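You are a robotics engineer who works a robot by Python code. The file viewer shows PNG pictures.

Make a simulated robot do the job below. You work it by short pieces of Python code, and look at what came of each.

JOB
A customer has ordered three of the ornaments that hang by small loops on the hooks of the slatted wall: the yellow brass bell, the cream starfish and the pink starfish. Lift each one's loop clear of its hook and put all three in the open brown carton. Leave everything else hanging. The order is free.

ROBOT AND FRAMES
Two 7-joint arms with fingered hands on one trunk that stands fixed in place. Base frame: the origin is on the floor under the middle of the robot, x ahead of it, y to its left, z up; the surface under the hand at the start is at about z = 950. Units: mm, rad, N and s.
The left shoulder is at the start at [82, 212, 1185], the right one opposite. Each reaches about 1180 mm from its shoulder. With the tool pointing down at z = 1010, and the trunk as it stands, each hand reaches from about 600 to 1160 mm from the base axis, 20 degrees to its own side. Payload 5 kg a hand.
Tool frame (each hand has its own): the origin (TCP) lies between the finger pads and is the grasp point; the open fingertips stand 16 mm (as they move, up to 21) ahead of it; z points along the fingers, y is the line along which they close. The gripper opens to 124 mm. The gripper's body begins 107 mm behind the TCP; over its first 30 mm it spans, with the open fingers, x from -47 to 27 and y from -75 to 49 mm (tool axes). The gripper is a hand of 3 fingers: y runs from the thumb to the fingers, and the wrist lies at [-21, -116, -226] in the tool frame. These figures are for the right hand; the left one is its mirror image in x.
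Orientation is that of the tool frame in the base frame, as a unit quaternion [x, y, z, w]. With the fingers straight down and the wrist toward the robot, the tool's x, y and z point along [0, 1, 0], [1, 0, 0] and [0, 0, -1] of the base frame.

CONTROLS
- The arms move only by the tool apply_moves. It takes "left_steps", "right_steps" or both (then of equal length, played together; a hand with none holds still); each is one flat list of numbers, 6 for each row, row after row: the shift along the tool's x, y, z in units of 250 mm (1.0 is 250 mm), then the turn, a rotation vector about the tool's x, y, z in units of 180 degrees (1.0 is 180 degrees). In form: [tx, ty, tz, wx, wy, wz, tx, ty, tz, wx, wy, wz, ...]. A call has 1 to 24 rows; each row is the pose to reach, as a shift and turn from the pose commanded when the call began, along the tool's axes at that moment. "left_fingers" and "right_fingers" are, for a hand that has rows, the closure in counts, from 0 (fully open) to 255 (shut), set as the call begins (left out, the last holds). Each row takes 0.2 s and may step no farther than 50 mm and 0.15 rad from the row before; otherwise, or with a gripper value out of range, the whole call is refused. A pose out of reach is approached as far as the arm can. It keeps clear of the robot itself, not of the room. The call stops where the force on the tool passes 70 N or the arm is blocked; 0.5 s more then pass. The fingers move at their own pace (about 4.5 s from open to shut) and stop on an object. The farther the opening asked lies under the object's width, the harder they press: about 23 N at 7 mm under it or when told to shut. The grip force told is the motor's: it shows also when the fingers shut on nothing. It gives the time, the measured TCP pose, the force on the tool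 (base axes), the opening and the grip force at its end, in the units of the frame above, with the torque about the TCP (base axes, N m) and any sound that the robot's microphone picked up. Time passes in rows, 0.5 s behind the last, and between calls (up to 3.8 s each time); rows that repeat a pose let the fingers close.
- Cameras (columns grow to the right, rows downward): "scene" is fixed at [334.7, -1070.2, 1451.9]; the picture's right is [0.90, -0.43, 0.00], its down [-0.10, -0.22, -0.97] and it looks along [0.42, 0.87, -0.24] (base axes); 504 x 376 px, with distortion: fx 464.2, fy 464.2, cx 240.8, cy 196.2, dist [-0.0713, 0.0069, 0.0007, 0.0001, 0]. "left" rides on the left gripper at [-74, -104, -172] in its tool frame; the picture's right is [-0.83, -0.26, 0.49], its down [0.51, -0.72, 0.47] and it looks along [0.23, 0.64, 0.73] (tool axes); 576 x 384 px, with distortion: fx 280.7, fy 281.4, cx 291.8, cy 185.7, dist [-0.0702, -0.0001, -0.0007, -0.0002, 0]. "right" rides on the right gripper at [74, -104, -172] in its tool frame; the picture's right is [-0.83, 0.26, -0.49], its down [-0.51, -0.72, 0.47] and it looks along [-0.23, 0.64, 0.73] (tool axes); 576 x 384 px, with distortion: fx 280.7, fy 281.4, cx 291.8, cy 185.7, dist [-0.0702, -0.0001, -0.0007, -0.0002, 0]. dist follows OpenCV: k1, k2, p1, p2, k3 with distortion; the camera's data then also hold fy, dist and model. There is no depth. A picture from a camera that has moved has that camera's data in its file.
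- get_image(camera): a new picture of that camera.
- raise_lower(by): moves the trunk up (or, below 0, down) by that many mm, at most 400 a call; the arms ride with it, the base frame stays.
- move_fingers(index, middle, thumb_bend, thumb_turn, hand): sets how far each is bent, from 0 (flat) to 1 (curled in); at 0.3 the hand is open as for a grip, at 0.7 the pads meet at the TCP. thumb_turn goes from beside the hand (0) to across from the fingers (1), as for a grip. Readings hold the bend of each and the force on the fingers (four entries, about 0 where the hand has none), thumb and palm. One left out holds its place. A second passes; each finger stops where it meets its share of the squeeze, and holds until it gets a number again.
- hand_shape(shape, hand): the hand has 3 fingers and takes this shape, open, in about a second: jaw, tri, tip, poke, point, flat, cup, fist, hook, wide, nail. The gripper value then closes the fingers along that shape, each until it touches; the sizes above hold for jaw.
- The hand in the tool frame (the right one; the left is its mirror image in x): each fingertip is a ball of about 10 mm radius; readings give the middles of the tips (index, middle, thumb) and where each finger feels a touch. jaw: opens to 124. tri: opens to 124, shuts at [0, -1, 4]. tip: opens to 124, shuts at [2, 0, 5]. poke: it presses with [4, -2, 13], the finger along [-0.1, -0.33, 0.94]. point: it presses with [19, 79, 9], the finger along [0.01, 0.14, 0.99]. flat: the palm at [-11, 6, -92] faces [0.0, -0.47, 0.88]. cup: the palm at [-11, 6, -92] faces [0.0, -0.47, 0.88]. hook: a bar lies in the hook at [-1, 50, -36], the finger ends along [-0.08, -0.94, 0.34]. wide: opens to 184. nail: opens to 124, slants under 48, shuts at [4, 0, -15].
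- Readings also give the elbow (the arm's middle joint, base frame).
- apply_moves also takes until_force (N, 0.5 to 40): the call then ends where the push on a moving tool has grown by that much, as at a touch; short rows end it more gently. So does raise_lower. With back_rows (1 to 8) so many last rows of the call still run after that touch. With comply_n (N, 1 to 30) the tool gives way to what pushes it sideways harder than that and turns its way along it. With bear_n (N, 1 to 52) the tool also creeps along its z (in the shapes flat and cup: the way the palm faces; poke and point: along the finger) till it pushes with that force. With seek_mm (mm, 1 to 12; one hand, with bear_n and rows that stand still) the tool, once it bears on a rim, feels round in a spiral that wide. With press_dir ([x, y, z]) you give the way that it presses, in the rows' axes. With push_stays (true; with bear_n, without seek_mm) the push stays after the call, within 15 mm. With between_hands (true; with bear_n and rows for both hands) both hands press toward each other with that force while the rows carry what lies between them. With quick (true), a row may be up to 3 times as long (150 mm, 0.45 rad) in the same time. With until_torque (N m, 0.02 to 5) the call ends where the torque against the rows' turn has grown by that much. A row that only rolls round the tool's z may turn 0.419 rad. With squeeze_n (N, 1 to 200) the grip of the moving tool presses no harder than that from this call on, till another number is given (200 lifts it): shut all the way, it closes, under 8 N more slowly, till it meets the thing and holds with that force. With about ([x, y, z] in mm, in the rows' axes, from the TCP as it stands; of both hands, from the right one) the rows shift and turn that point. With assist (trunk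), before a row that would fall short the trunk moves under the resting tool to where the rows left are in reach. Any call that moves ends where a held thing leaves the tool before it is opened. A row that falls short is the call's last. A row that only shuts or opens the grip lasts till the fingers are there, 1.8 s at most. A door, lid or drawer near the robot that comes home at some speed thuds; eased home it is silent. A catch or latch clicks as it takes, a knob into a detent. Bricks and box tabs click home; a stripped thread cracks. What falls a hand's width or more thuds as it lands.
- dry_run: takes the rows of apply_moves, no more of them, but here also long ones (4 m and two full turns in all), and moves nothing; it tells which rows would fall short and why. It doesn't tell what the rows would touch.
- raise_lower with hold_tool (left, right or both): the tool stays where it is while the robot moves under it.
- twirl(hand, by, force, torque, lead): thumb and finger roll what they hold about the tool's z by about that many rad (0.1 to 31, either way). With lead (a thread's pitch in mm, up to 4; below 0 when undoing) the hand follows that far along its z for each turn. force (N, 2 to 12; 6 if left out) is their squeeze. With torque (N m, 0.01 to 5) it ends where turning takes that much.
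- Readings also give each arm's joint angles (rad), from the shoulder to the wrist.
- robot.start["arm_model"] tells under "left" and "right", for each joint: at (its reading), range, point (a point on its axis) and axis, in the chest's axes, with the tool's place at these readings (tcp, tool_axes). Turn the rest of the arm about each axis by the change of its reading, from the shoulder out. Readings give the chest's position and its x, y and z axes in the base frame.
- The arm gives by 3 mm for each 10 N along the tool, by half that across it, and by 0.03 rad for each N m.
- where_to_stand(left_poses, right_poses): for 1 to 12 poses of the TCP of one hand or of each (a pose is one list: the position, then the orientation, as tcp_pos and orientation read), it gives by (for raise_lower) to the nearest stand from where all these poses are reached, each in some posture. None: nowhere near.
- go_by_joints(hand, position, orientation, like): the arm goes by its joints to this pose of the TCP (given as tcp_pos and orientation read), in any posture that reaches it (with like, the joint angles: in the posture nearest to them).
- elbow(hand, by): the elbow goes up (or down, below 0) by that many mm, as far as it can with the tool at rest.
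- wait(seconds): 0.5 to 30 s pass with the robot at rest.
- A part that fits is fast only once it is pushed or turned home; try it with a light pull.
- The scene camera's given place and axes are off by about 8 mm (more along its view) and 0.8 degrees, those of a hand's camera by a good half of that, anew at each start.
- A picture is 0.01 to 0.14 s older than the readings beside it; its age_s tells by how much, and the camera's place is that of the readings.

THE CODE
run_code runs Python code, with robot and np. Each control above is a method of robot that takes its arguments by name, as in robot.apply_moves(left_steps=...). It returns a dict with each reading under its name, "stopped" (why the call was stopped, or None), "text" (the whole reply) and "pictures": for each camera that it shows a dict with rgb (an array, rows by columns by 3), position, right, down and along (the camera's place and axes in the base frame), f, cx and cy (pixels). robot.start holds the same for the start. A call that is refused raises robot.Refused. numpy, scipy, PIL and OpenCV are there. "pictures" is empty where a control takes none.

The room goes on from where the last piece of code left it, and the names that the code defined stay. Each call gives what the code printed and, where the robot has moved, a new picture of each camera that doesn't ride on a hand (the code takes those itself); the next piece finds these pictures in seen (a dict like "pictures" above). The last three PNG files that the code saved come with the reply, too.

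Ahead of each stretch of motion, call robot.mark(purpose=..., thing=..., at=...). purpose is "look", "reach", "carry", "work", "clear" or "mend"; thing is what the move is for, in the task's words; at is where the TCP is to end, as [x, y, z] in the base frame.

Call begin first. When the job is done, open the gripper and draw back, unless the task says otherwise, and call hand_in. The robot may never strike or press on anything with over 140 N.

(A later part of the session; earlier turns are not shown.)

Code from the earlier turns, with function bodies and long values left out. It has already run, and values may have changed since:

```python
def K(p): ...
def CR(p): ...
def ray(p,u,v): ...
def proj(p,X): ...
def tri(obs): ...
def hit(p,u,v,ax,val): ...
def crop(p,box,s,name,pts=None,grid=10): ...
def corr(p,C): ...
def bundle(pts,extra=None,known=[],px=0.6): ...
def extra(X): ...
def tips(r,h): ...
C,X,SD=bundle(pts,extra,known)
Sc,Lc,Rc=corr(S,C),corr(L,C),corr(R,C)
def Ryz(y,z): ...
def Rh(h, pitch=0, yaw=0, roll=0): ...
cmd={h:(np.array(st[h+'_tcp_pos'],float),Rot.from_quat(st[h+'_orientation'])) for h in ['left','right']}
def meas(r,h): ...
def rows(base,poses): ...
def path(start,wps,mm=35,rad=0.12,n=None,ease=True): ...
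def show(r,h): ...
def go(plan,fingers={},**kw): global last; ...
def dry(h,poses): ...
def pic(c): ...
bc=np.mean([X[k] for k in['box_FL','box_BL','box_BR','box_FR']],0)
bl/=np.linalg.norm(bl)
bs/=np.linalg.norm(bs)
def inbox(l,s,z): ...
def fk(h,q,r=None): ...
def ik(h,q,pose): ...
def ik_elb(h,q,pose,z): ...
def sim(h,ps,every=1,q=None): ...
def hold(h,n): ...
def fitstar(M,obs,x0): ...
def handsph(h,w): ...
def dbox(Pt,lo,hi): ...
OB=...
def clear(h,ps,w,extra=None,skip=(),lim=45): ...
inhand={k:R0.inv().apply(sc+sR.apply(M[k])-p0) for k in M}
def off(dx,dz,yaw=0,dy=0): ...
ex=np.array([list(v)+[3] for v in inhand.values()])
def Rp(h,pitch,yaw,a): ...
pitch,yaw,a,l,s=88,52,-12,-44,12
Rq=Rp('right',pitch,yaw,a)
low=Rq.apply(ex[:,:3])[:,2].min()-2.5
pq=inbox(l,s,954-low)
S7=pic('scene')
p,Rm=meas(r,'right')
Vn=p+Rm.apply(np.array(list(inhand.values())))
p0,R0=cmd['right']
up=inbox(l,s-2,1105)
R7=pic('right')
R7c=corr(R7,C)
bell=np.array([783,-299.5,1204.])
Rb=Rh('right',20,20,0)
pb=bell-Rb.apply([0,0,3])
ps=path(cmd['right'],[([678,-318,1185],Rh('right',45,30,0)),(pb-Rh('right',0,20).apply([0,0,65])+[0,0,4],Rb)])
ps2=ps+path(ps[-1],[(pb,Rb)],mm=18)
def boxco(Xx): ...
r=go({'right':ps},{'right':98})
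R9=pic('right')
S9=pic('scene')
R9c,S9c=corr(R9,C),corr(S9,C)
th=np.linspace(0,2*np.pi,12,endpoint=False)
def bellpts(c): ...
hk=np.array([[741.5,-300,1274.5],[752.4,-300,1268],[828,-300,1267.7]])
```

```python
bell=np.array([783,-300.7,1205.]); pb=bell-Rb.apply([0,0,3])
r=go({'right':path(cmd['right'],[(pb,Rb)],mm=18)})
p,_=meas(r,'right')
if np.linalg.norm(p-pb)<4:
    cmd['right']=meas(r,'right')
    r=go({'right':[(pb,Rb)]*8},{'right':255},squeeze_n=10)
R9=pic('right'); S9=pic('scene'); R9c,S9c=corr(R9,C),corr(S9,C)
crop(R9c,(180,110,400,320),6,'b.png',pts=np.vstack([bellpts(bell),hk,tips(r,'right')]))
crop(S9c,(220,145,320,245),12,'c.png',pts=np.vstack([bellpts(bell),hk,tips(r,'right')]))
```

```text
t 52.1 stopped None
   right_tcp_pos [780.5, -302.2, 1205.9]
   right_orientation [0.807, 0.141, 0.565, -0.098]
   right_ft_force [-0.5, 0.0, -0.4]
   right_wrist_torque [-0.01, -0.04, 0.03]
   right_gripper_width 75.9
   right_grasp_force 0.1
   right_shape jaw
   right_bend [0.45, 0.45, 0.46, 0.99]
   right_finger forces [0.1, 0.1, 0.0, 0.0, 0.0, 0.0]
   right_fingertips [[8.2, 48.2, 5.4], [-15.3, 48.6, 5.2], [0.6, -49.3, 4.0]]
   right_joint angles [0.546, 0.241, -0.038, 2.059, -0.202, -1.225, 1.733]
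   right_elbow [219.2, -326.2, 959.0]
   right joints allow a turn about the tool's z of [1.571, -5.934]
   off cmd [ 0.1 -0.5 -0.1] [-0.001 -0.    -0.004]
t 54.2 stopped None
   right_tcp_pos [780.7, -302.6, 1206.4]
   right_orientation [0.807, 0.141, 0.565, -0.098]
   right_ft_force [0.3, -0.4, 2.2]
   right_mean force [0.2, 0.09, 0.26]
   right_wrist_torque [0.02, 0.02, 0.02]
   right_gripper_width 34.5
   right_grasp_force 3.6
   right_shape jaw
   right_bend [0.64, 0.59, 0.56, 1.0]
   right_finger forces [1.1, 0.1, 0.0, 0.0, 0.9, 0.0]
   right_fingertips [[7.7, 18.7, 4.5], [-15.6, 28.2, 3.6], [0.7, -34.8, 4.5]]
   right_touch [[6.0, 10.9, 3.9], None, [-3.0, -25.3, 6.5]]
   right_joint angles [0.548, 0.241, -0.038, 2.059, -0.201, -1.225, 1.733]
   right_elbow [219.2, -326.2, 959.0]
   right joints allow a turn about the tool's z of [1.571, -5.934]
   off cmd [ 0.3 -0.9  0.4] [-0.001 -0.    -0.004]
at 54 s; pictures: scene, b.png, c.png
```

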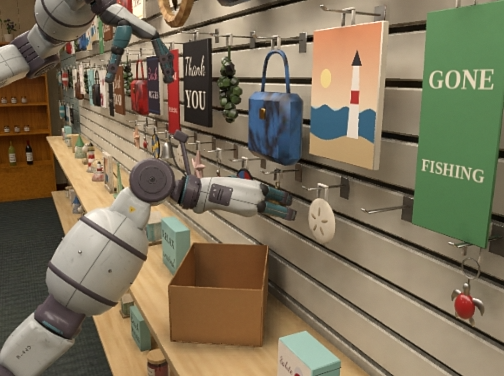

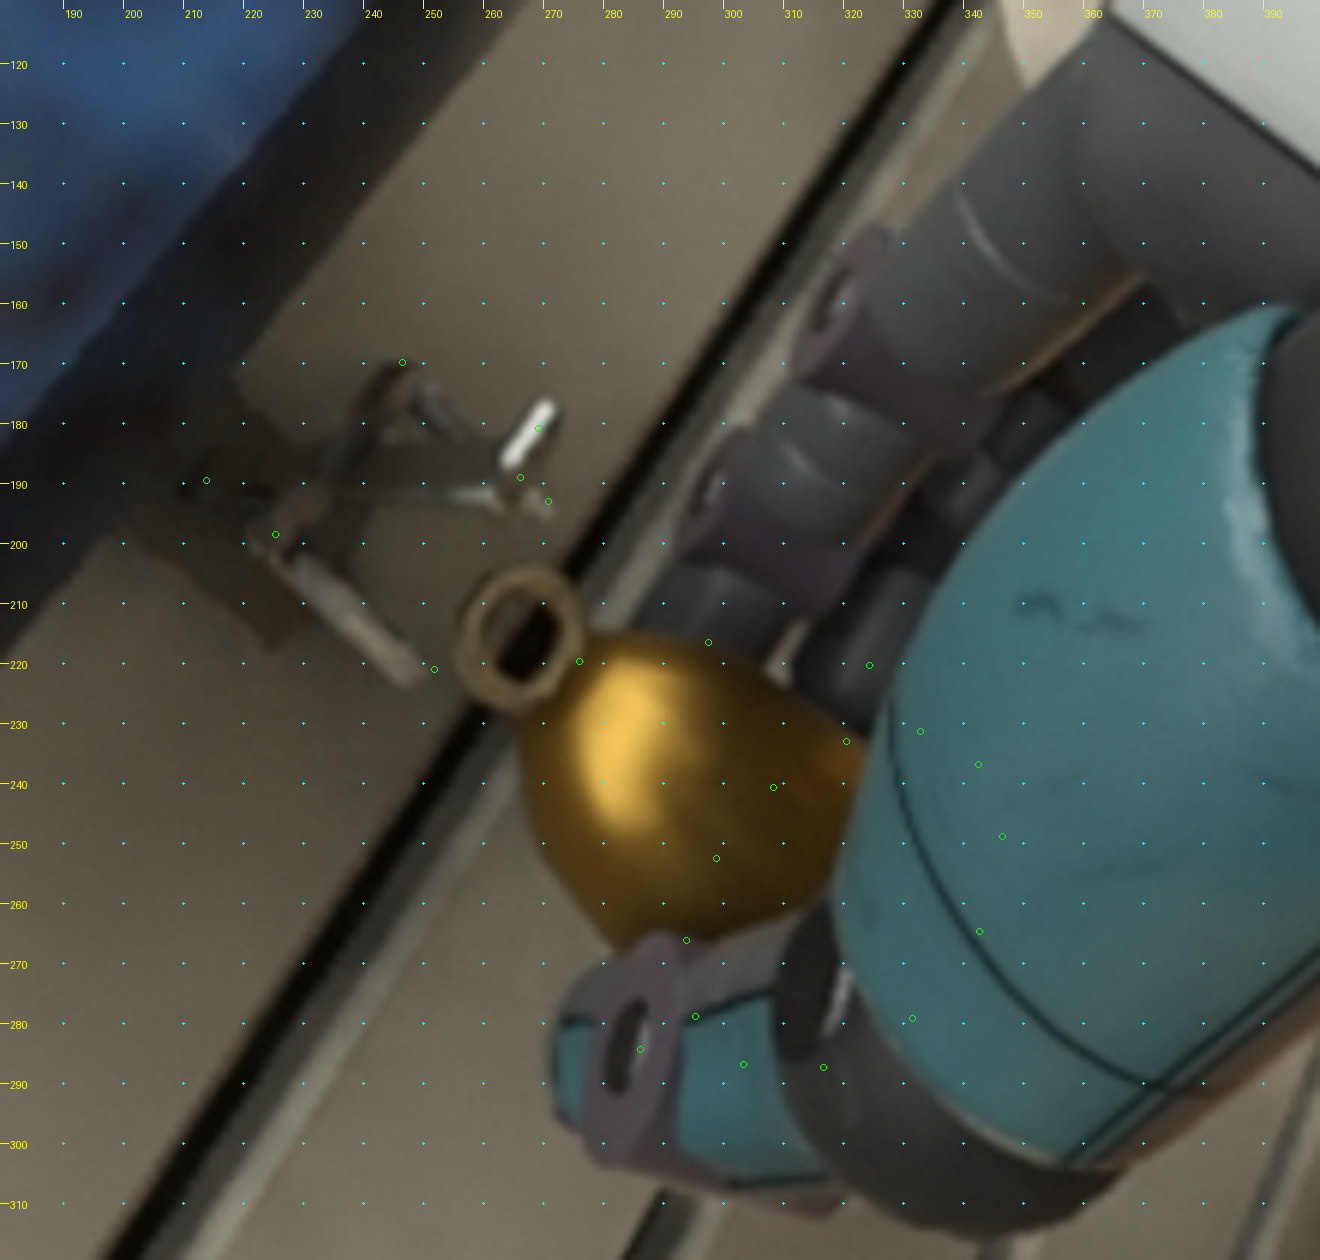

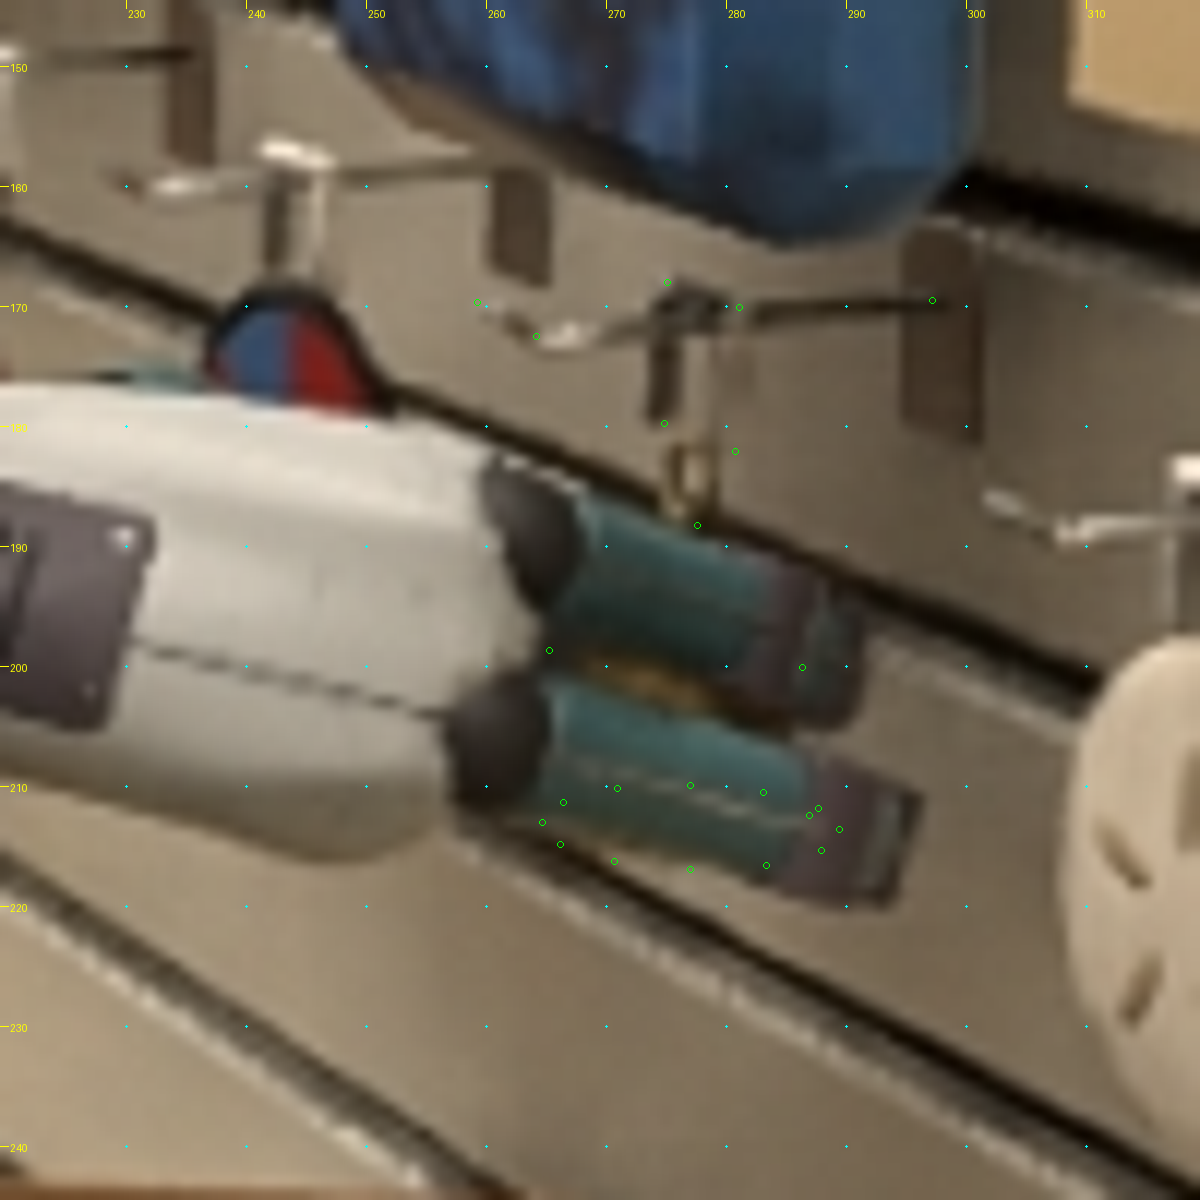

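```python
r=robot.wait(seconds=0.5); last=r; show(r,'right')
def bright(p,g=0.6):
    q=dict(p); q['rgb']=(255*(p['rgb']/255.)**g).astype(np.uint8); return q
R9=pic('right'); S9=pic('scene'); R9c,S9c=corr(R9,C),corr(S9,C)
crop(bright(R9c),(190,140,360,310),7,'b.png',pts=np.vstack([bellpts(bell),hk,tips(r,'right')]))
crop(S9c,(240,145,310,215),16,'c.png',pts=np.vstack([bellpts(bell),hk]))
print('bag bottom',hit(Sc,286,165,0,775),hit(Sc,286,165,0,760), hit(Sc,262,158,0,755))
```

```text
t 54.7 stopped None
   right_tcp_pos [780.6, -302.4, 1206.4]
   right_orientation [0.807, 0.141, 0.565, -0.098]
   right_ft_force [0.3, -0.2, 1.3]
   right_mean force [0.04, -0.31, 0.85]
   right_wrist_torque [-0.03, 0.0, 0.01]
   right_gripper_width 33.6
   right_grasp_force 7.5
   right_shape jaw
   right_bend [0.63, 0.58, 0.57, 1.0]
   right_finger forces [3.5, 1.7, 0.0, 0.1, 5.0, 0.0]
   right_fingertips [[7.7, 18.7, 4.5], [-15.4, 28.3, 5.4], [-0.2, -30.4, 3.0]]
   right_touch [[5.9, 12.0, 4.4], [-18.0, 20.6, 5.3], [-3.2, -23.5, 4.4]]
   right_joint angles [0.548, 0.241, -0.038, 2.059, -0.201, -1.225, 1.733]
   right_elbow [219.2, -326.2, 959.0]
   off cmd [ 0.2 -0.7  0.4] [-0.001 -0.    -0.004]
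bag bottom [ 775.    -343.264 1288.604] [ 760.    -367.891 1293.966] [ 755.    -285.189 1294.208]
at 55 s; pictures: scene, b.png, c.png
```

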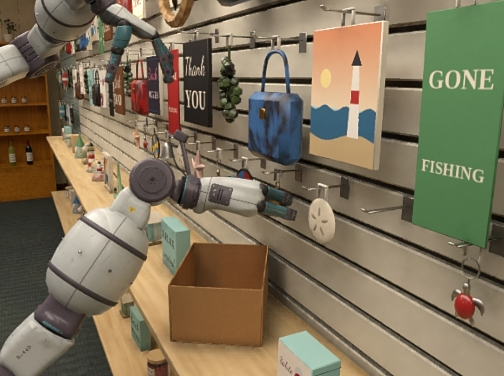

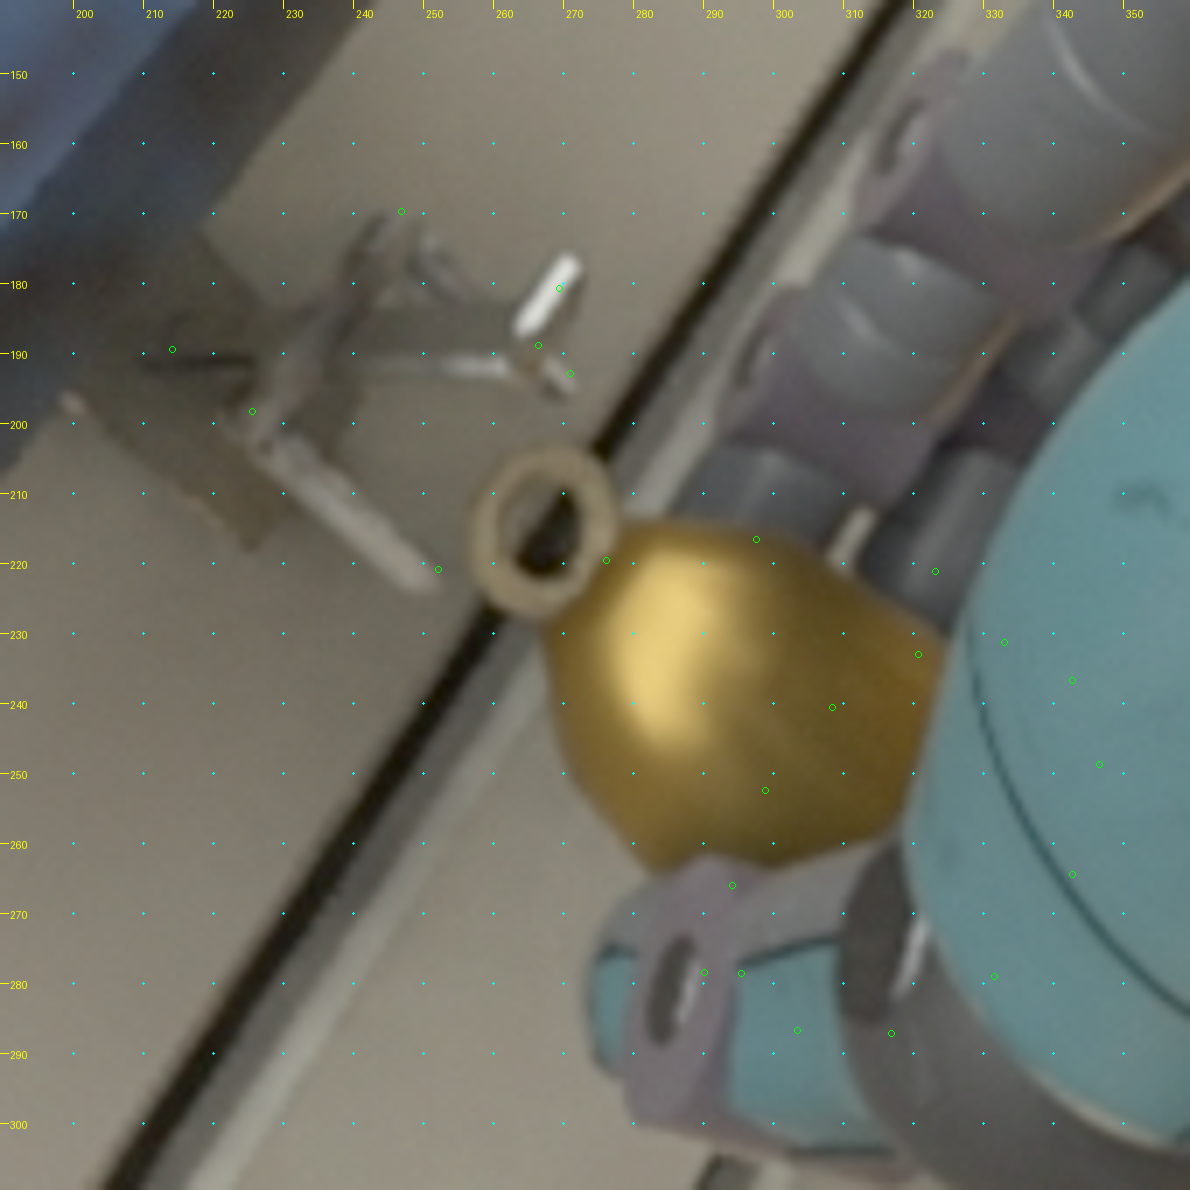

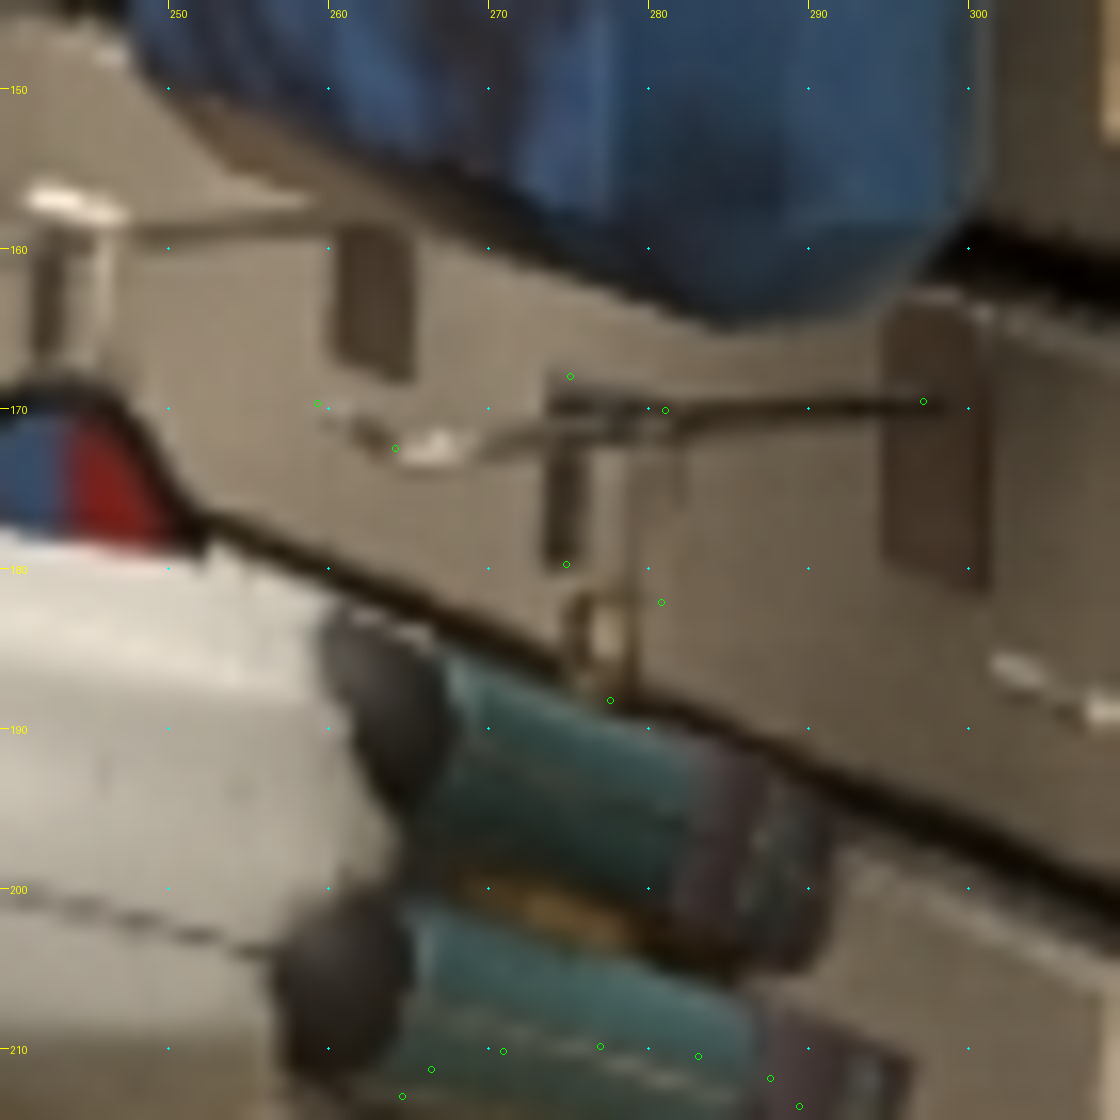

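```python
robot.mark(purpose='carry',thing='yellow brass bell',at=[float(v) for v in inbox(70,0,985)])
p0,R0=meas(last,'right'); cmd['right']=(p0,R0)
bellin=R0.inv().apply(bellpts([782.5,-299.5])-p0)
lp=np.array([782,-300,1272.5])
ps=[off(0,4),off(-3,7.5),off(-12,8.5),off(-22,9),off(-31,10.5),off(-39,13.5),off(-48,15),off(-64,16)]
r=go({'right':ps},until_force=3.5,squeeze_n=12)
R9=pic('right'); S9=pic('scene'); R9c,S9c=corr(R9,C),corr(S9,C)
p,Rm=meas(r,'right'); Vn=p+Rm.apply(bellin)
crop(bright(R9c),(160,120,380,310),6,'b.png',pts=np.vstack([Vn,hk]))
crop(S9c,(215,140,310,225),12,'c.png',pts=np.vstack([Vn,hk]))
```

```text
t 58.0 stopped None
   right_tcp_pos [715.1, -302.9, 1221.6]
   right_orientation [0.807, 0.141, 0.565, -0.098]
   right_ft_force [-0.6, -0.7, -0.5]
   right_wrist_torque [0.0, -0.02, 0.0]
   right_gripper_width 31.0
   right_grasp_force 12.3
   right_shape jaw
   right_bend [0.65, 0.59, 0.57, 1.0]
   right_finger forces [7.5, 3.5, 0.1, 0.0, 10.9, 0.1]
   right_fingertips [[8.1, 16.9, 5.5], [-16.3, 26.8, 5.3], [-0.1, -30.5, 4.4]]
   right_touch [[5.6, 10.6, 3.9], [-18.4, 20.1, 5.6], [-2.0, -23.0, 4.9]]
   right_joint angles [0.471, 0.26, -0.01, 2.229, -0.178, -1.319, 1.716]
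   right_elbow [189.5, -334.0, 942.0]
   right joints allow a turn about the tool's z of [1.222, -5.934]
   off cmd [-1.5 -0.5 -0.8] [0. 0. 0.]
at 58 s; pictures: scene, b.png, c.png
```

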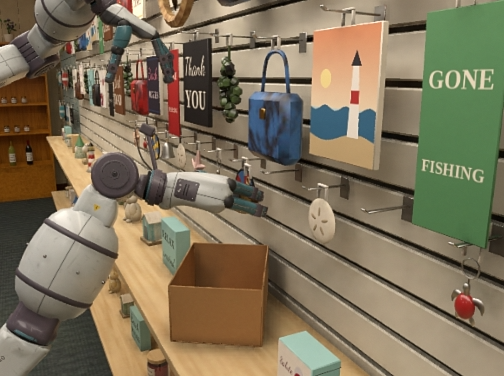

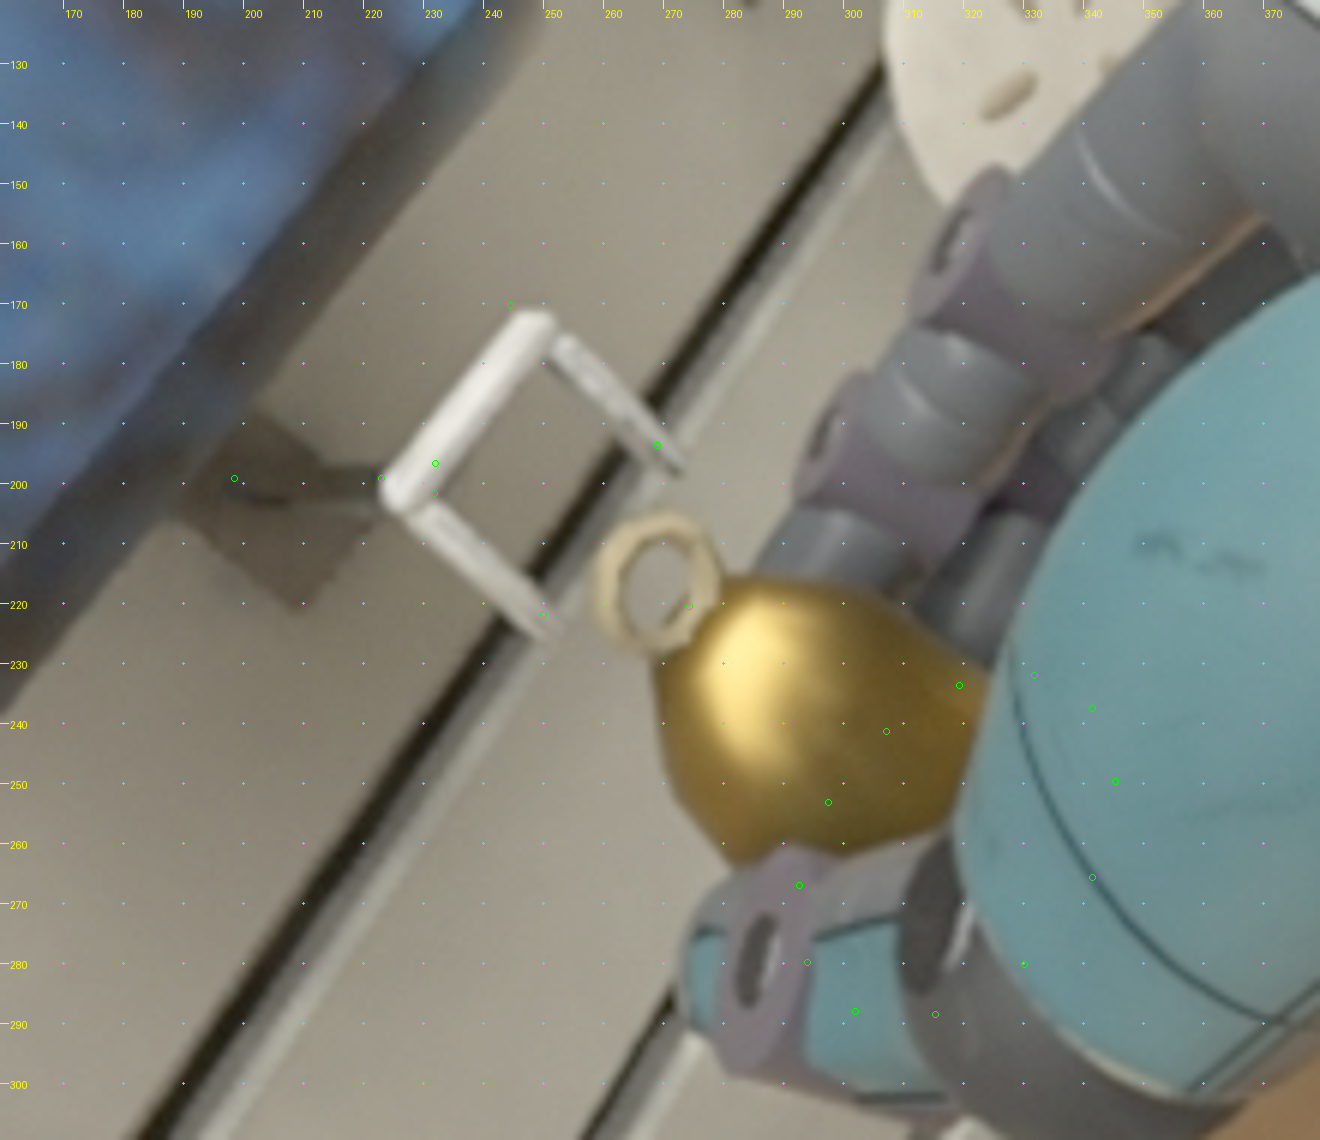

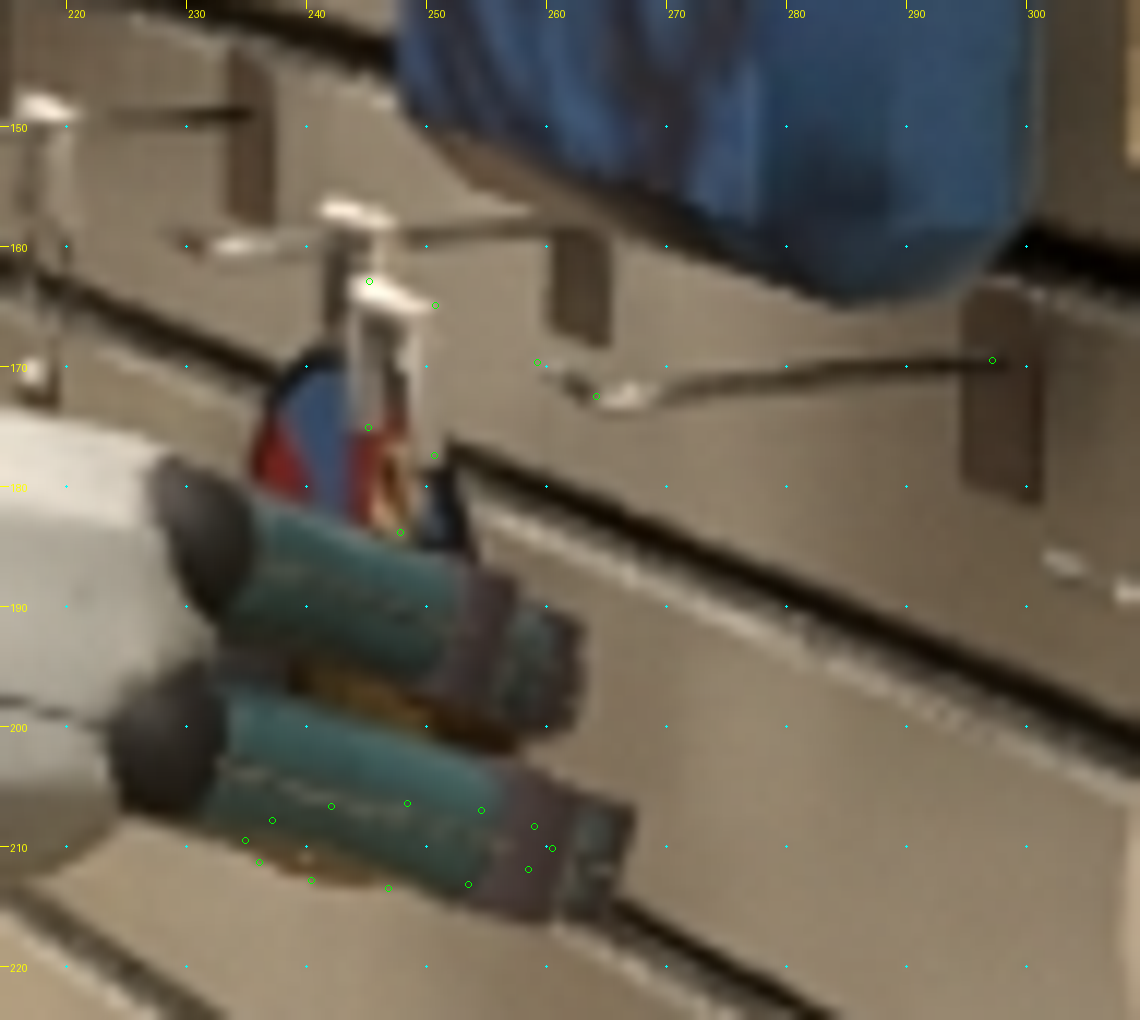

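```python
OB.pop('bell',None)
exb=np.c_[bellin,np.full(len(bellin),2.)]
pitch,yaw,a,l,s=80,52,-4,40,10
Rq=Rp('right',pitch,yaw,a); low=Rq.apply(exb[:,:3])[:,2].min()
pq=inbox(l,s,952.5-low); print(pq,low)
ps=path(cmd['right'],[(inbox(l-25,s-18,1140),Rp('right',64,yaw-8,a)),(inbox(l,s,1065),Rq),(pq+[0,0,10],Rq)],mm=30,rad=0.11)
print(len(ps)); clear('right',ps,33,exb); clear('right',[(pq,Rq)],66); sim('right',ps,3); dry('right',ps)
```

```text
[ 717.815 -215.037  989.022] -36.521607065808304
15
{'bag': (26, 0, [62.0, 9.0, -24.0]), 'hook-300': (22, 0, [39.0, 9.0, -16.0]), 'disc': (30, 10, [62.0, 9.0, -24.0]), 'c_back': (23, 12, [-25.0, 42.0, -8.0]), 'c_far': (11, 14, [64.0, -13.0, -16.0]), 'c_front': (32, 14, [4.0, -36.0, -85.0])}
{'c_back': (9, 0, [10.0, 53.0, -12.0]), 'c_front': (29, 0, [4.0, -37.0, -85.0])}
0 [ 712. -297. 1222.] [ 0.49  0.27 -0.02  2.24 -0.16 -1.37  1.68] elb [ 196. -340.  947.] wr [ 469. -265. 1288.] shelf 240 box 192
3 [ 695. -264. 1205.] [ 0.58  0.34 -0.1   2.25 -0.04 -1.63  1.51] elb [ 228. -367.  972.] wr [ 470. -249. 1323.] shelf 238 box 198
6 [ 690. -238. 1166.] [ 0.66  0.39 -0.21  2.19  0.04 -1.79  1.35] elb [ 255. -385.  995.] wr [ 496. -226. 1331.] shelf 224 box 183
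9 [ 698. -221. 1116.] [ 0.73  0.42 -0.34  2.07  0.09 -1.87  1.19] elb [ 279. -396. 1017.] wr [ 541. -199. 1315.] shelf 207 box 155
12 [ 718. -215. 1037.] [ 0.71  0.43 -0.44  1.94  0.06 -1.78  1.13] elb [ 271. -398. 1013.] wr [ 578. -180. 1247.] shelf 187 box 118
14 [ 718. -215.  999.] [ 0.67  0.43 -0.46  1.91  0.04 -1.71  1.15] elb [ 254. -399. 1001.] wr [ 578. -180. 1209.] shelf 175 box 106
every row is in reach
right fingertips at the last pose, as now bent (base frame): [[737.0, -218.0, 996.0], [730.0, -243.0, 992.0], [694.0, -194.0, 992.0]]
at 58 s; pictures: scene
```

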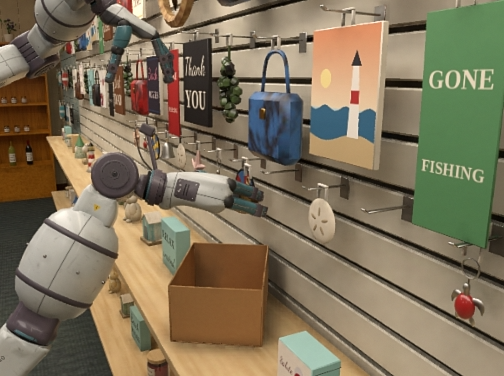

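```python
l,s=38,6
pq=inbox(l,s,952.5-low)
robot.mark(purpose='carry',thing='yellow brass bell',at=[float(v) for v in pq])
ps=path(cmd['right'],[(inbox(l-23,s-14,1140),Rp('right',64,yaw-8,a)),(inbox(l,s,1065),Rq),(pq+[0,0,10],Rq)],mm=30,rad=0.11)
r=go({'right':ps})
if not r['stopped']:
    r=go({'right':[(pq+[0,0,z],Rq) for z in (7,4,2,0,-2,-4,-6)]},until_force=2.2)
R7=pic('right'); R7c=corr(R7,C)
p,Rm=meas(r,'right'); Vn=p+Rm.apply(bellin)
crop(R7c,(0,0,576,384),2,'b.png',pts=Vn,grid=0)
L1=pic('left'); crop(corr(L1,C),(0,0,576,384),2,'a.png',grid=0)
```

```text
t 61.3 stopped None
   right_tcp_pos [714.4, -214.1, 998.2]
   right_orientation [0.895, 0.435, 0.095, -0.011]
   right_ft_force [1.0, -0.3, -0.1]
   right_wrist_torque [-0.01, 0.0, -0.01]
   right_gripper_width 31.0
   right_grasp_force 11.8
   right_shape jaw
   right_bend [0.65, 0.59, 0.57, 1.0]
   right_finger forces [7.3, 3.5, 0.1, 0.0, 10.8, 0.0]
   right_fingertips [[8.1, 16.9, 5.5], [-16.3, 26.8, 5.3], [-0.1, -30.5, 4.4]]
   right_touch [[6.0, 10.8, 3.6], [-17.2, 19.7, 5.0], [-2.5, -23.5, 4.7]]
   right_joint angles [0.656, 0.438, -0.45, 1.923, 0.051, -1.709, 1.147]
   right_elbow [251.2, -402.9, 998.0]
   right joints allow a turn about the tool's z of [0.524, -4.363]
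   off cmd [ 1.1  0.6 -0.8] [0.008 0.001 0.004]
t 63.0 stopped stopped in row 6 (right hand): the force on the tool changed by as much as was asked; the commanded pose now lies on the row's line, as far along as the tool got
   right_tcp_pos [712.8, -214.8, 989.5]
   right_orientation [0.895, 0.435, 0.095, -0.012]
   right_ft_force [0.4, 0.3, 1.3]
   right_wrist_torque [-0.01, 0.01, -0.01]
   right_gripper_width 31.2
   right_grasp_force 12.4
   right_shape jaw
   right_bend [0.65, 0.59, 0.57, 1.0]
   right_finger forces [7.5, 3.7, 0.1, 0.1, 11.2, 0.0]
   right_fingertips [[8.1, 16.9, 5.5], [-16.3, 26.8, 5.3], [-0.1, -30.5, 4.4]]
   right_touch [[6.0, 11.6, 3.7], [-18.2, 20.0, 3.8], [-2.6, -23.0, 4.2]]
   right_joint angles [0.644, 0.438, -0.452, 1.918, 0.044, -1.693, 1.15]
   right_elbow [245.8, -400.0, 996.7]
   right joints allow a turn about the tool's z of [0.524, -4.363]
   stopped in row 6 (right hand) the force on the tool changed by as much as was asked; the commanded pose now lies on the row's line, as far along as the tool got
   off cmd [0. 0. 0.] [0. 0. 0.]
at 63 s; pictures: scene, b.png, a.png
```

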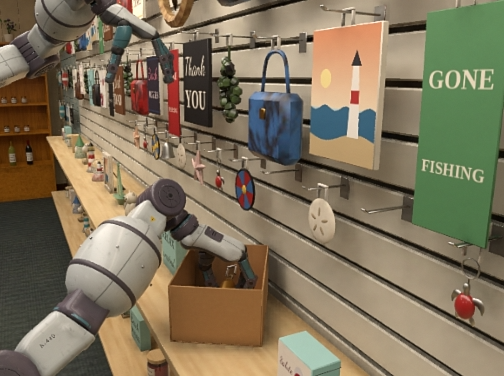

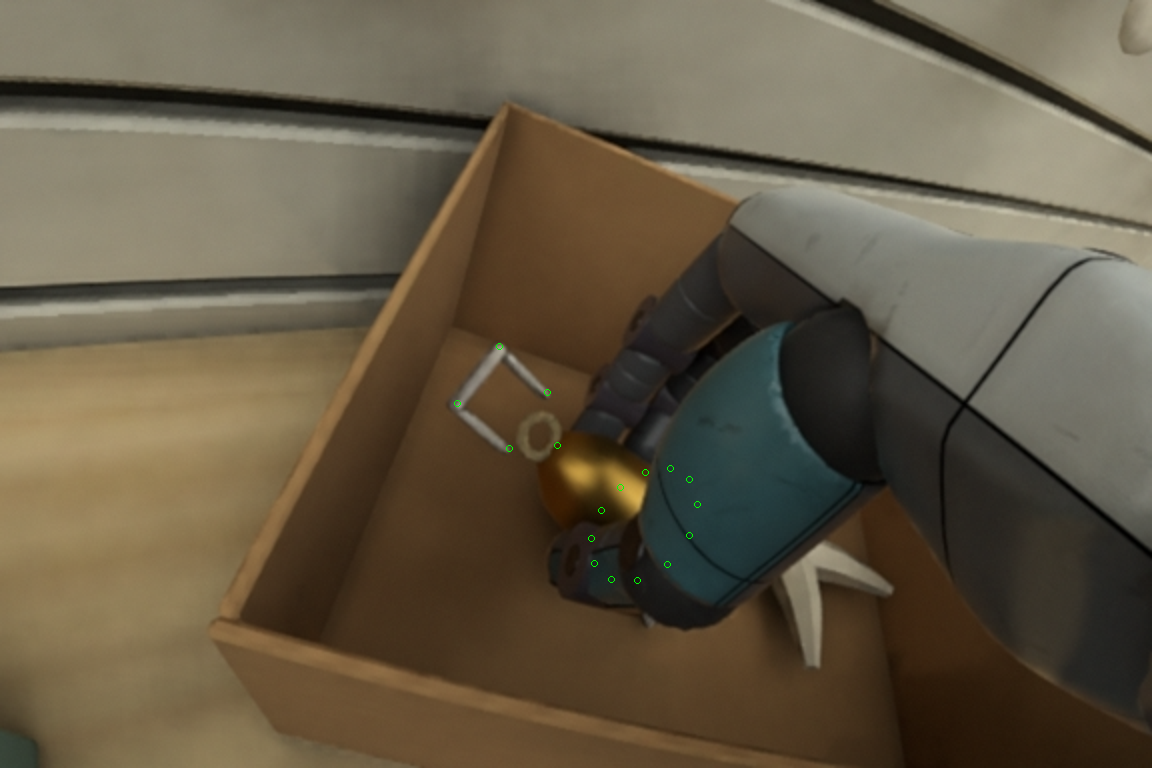

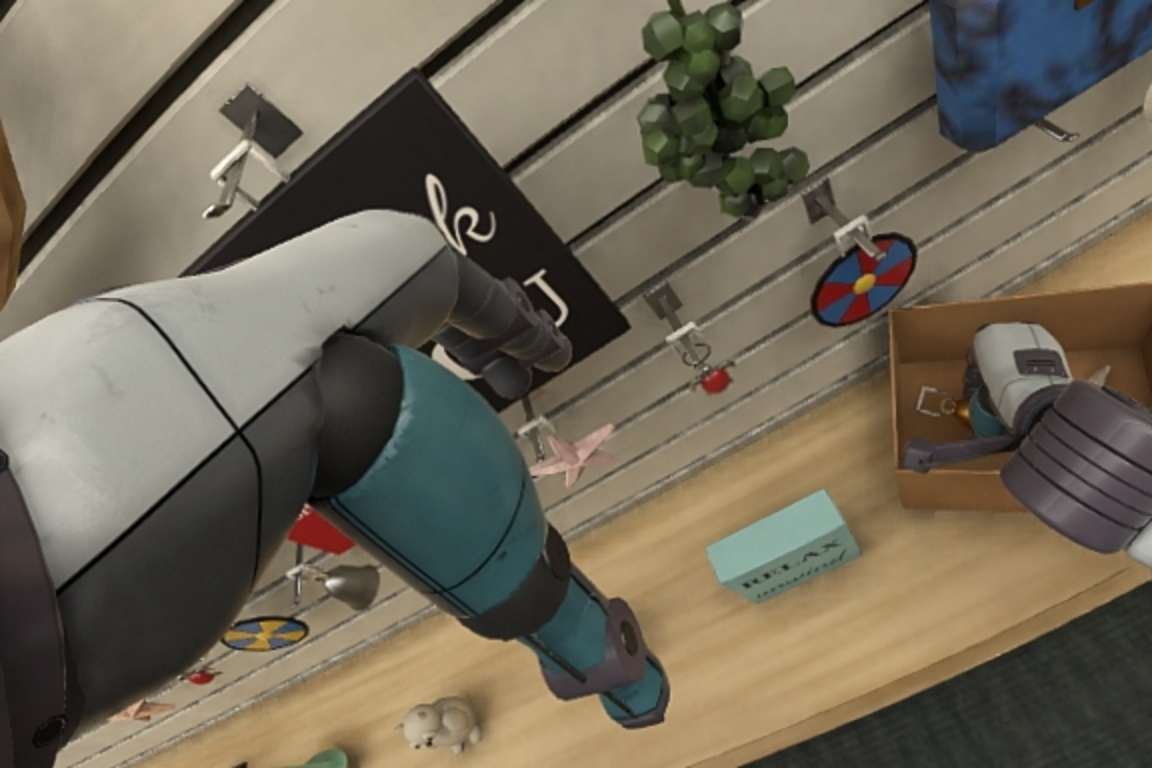

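```python
p0,R0=cmd['right']
park=np.array([570.,-480,1145]); Rpark=Rp('right',65,35,-4)
robot.mark(purpose='clear',thing='yellow brass bell',at=[float(v) for v in park])
ps=[(p0,R0)]*4+[(p0+[0,0,z],R0) for z in (2,8,20)]
ps+=path(ps[-1],[(p0+[-2,0,70],R0),(p0+[-25,-25,125],R0),(park,Rpark)],mm=34,rad=0.11)
print(len(ps)); clear('right',ps,62); sim('right',ps,4); d=dry('right',ps)
if 'every row' in d['text']:
    r=go({'right':ps},{'right':126})
L1=pic('left'); crop(corr(L1,C),(400,100,576,280),6,'a.png',grid=0)
R7=pic('right'); crop(corr(R7,C),(0,0,576,384),2,'b.png',grid=0)
```

```text
20
{'c_back': (15, 6, [10.0, 52.0, -12.0]), 'c_front': (25, 0, [4.0, -37.0, -85.0]), 'disc': (45, 9, [12.0, 41.0, -52.0])}
0 [ 713. -215.  990.] [ 0.64  0.44 -0.45  1.92  0.04 -1.7   1.15] elb [ 245. -401.  997.] wr [ 573. -183. 1200.] shelf 174 box 105
4 [ 713. -215.  992.] [ 0.65  0.44 -0.45  1.92  0.05 -1.7   1.15] elb [ 246. -401.  997.] wr [ 573. -183. 1202.] shelf 175 box 106
8 [ 711. -215. 1053.] [ 0.72  0.43 -0.43  1.96  0.08 -1.81  1.12] elb [ 275. -399. 1016.] wr [ 572. -183. 1263.] shelf 192 box 126
12 [ 656. -289. 1130.] [ 0.71  0.54 -0.26  2.14  0.21 -1.94  1.07] elb [ 257. -450. 1034.] wr [ 514. -256. 1339.] shelf 238 box 195
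16 [ 599. -409. 1144.] [ 0.48  0.65  0.07  2.26  0.3  -1.87  1.12] elb [ 164. -502. 1020.] wr [ 441. -371. 1340.] shelf 305 box 278
19 [ 570. -480. 1145.] [ 0.34  0.65  0.29  2.27  0.35 -1.79  1.14] elb [ 111. -510. 1008.] wr [ 404. -436. 1333.] shelf 336 box 322
every row is in reach
right fingertips at the last pose, as now bent (base frame): [[587.0, -488.0, 1146.0], [575.0, -508.0, 1137.0], [554.0, -451.0, 1140.0]]
t 68.8 stopped None
   right_tcp_pos [571.5, -478.4, 1145.0]
   right_orientation [0.933, 0.288, 0.216, -0.027]
   right_ft_force [-0.3, -0.5, 0.1]
   right_wrist_torque [-0.02, 0.01, 0.0]
   right_gripper_width 63.0
   right_grasp_force 0.0
   right_shape jaw
   right_bend [0.5, 0.49, 0.5, 1.0]
   right_finger forces [0.0, 0.1, 0.0, 0.0, 0.1, 0.0]
   right_fingertips [[7.8, 41.1, 5.7], [-15.4, 40.8, 5.4], [0.2, -43.5, 3.0]]
   right_joint angles [0.34, 0.642, 0.288, 2.278, 0.332, -1.791, 1.127]
   right_elbow [112.8, -506.9, 1006.7]
   right joints allow a turn about the tool's z of [0.349, -4.538]
   off cmd [ 1.5  1.6 -0. ] [-0.011 -0.002  0.001]
at 69 s; pictures: scene, a.png, b.png
```

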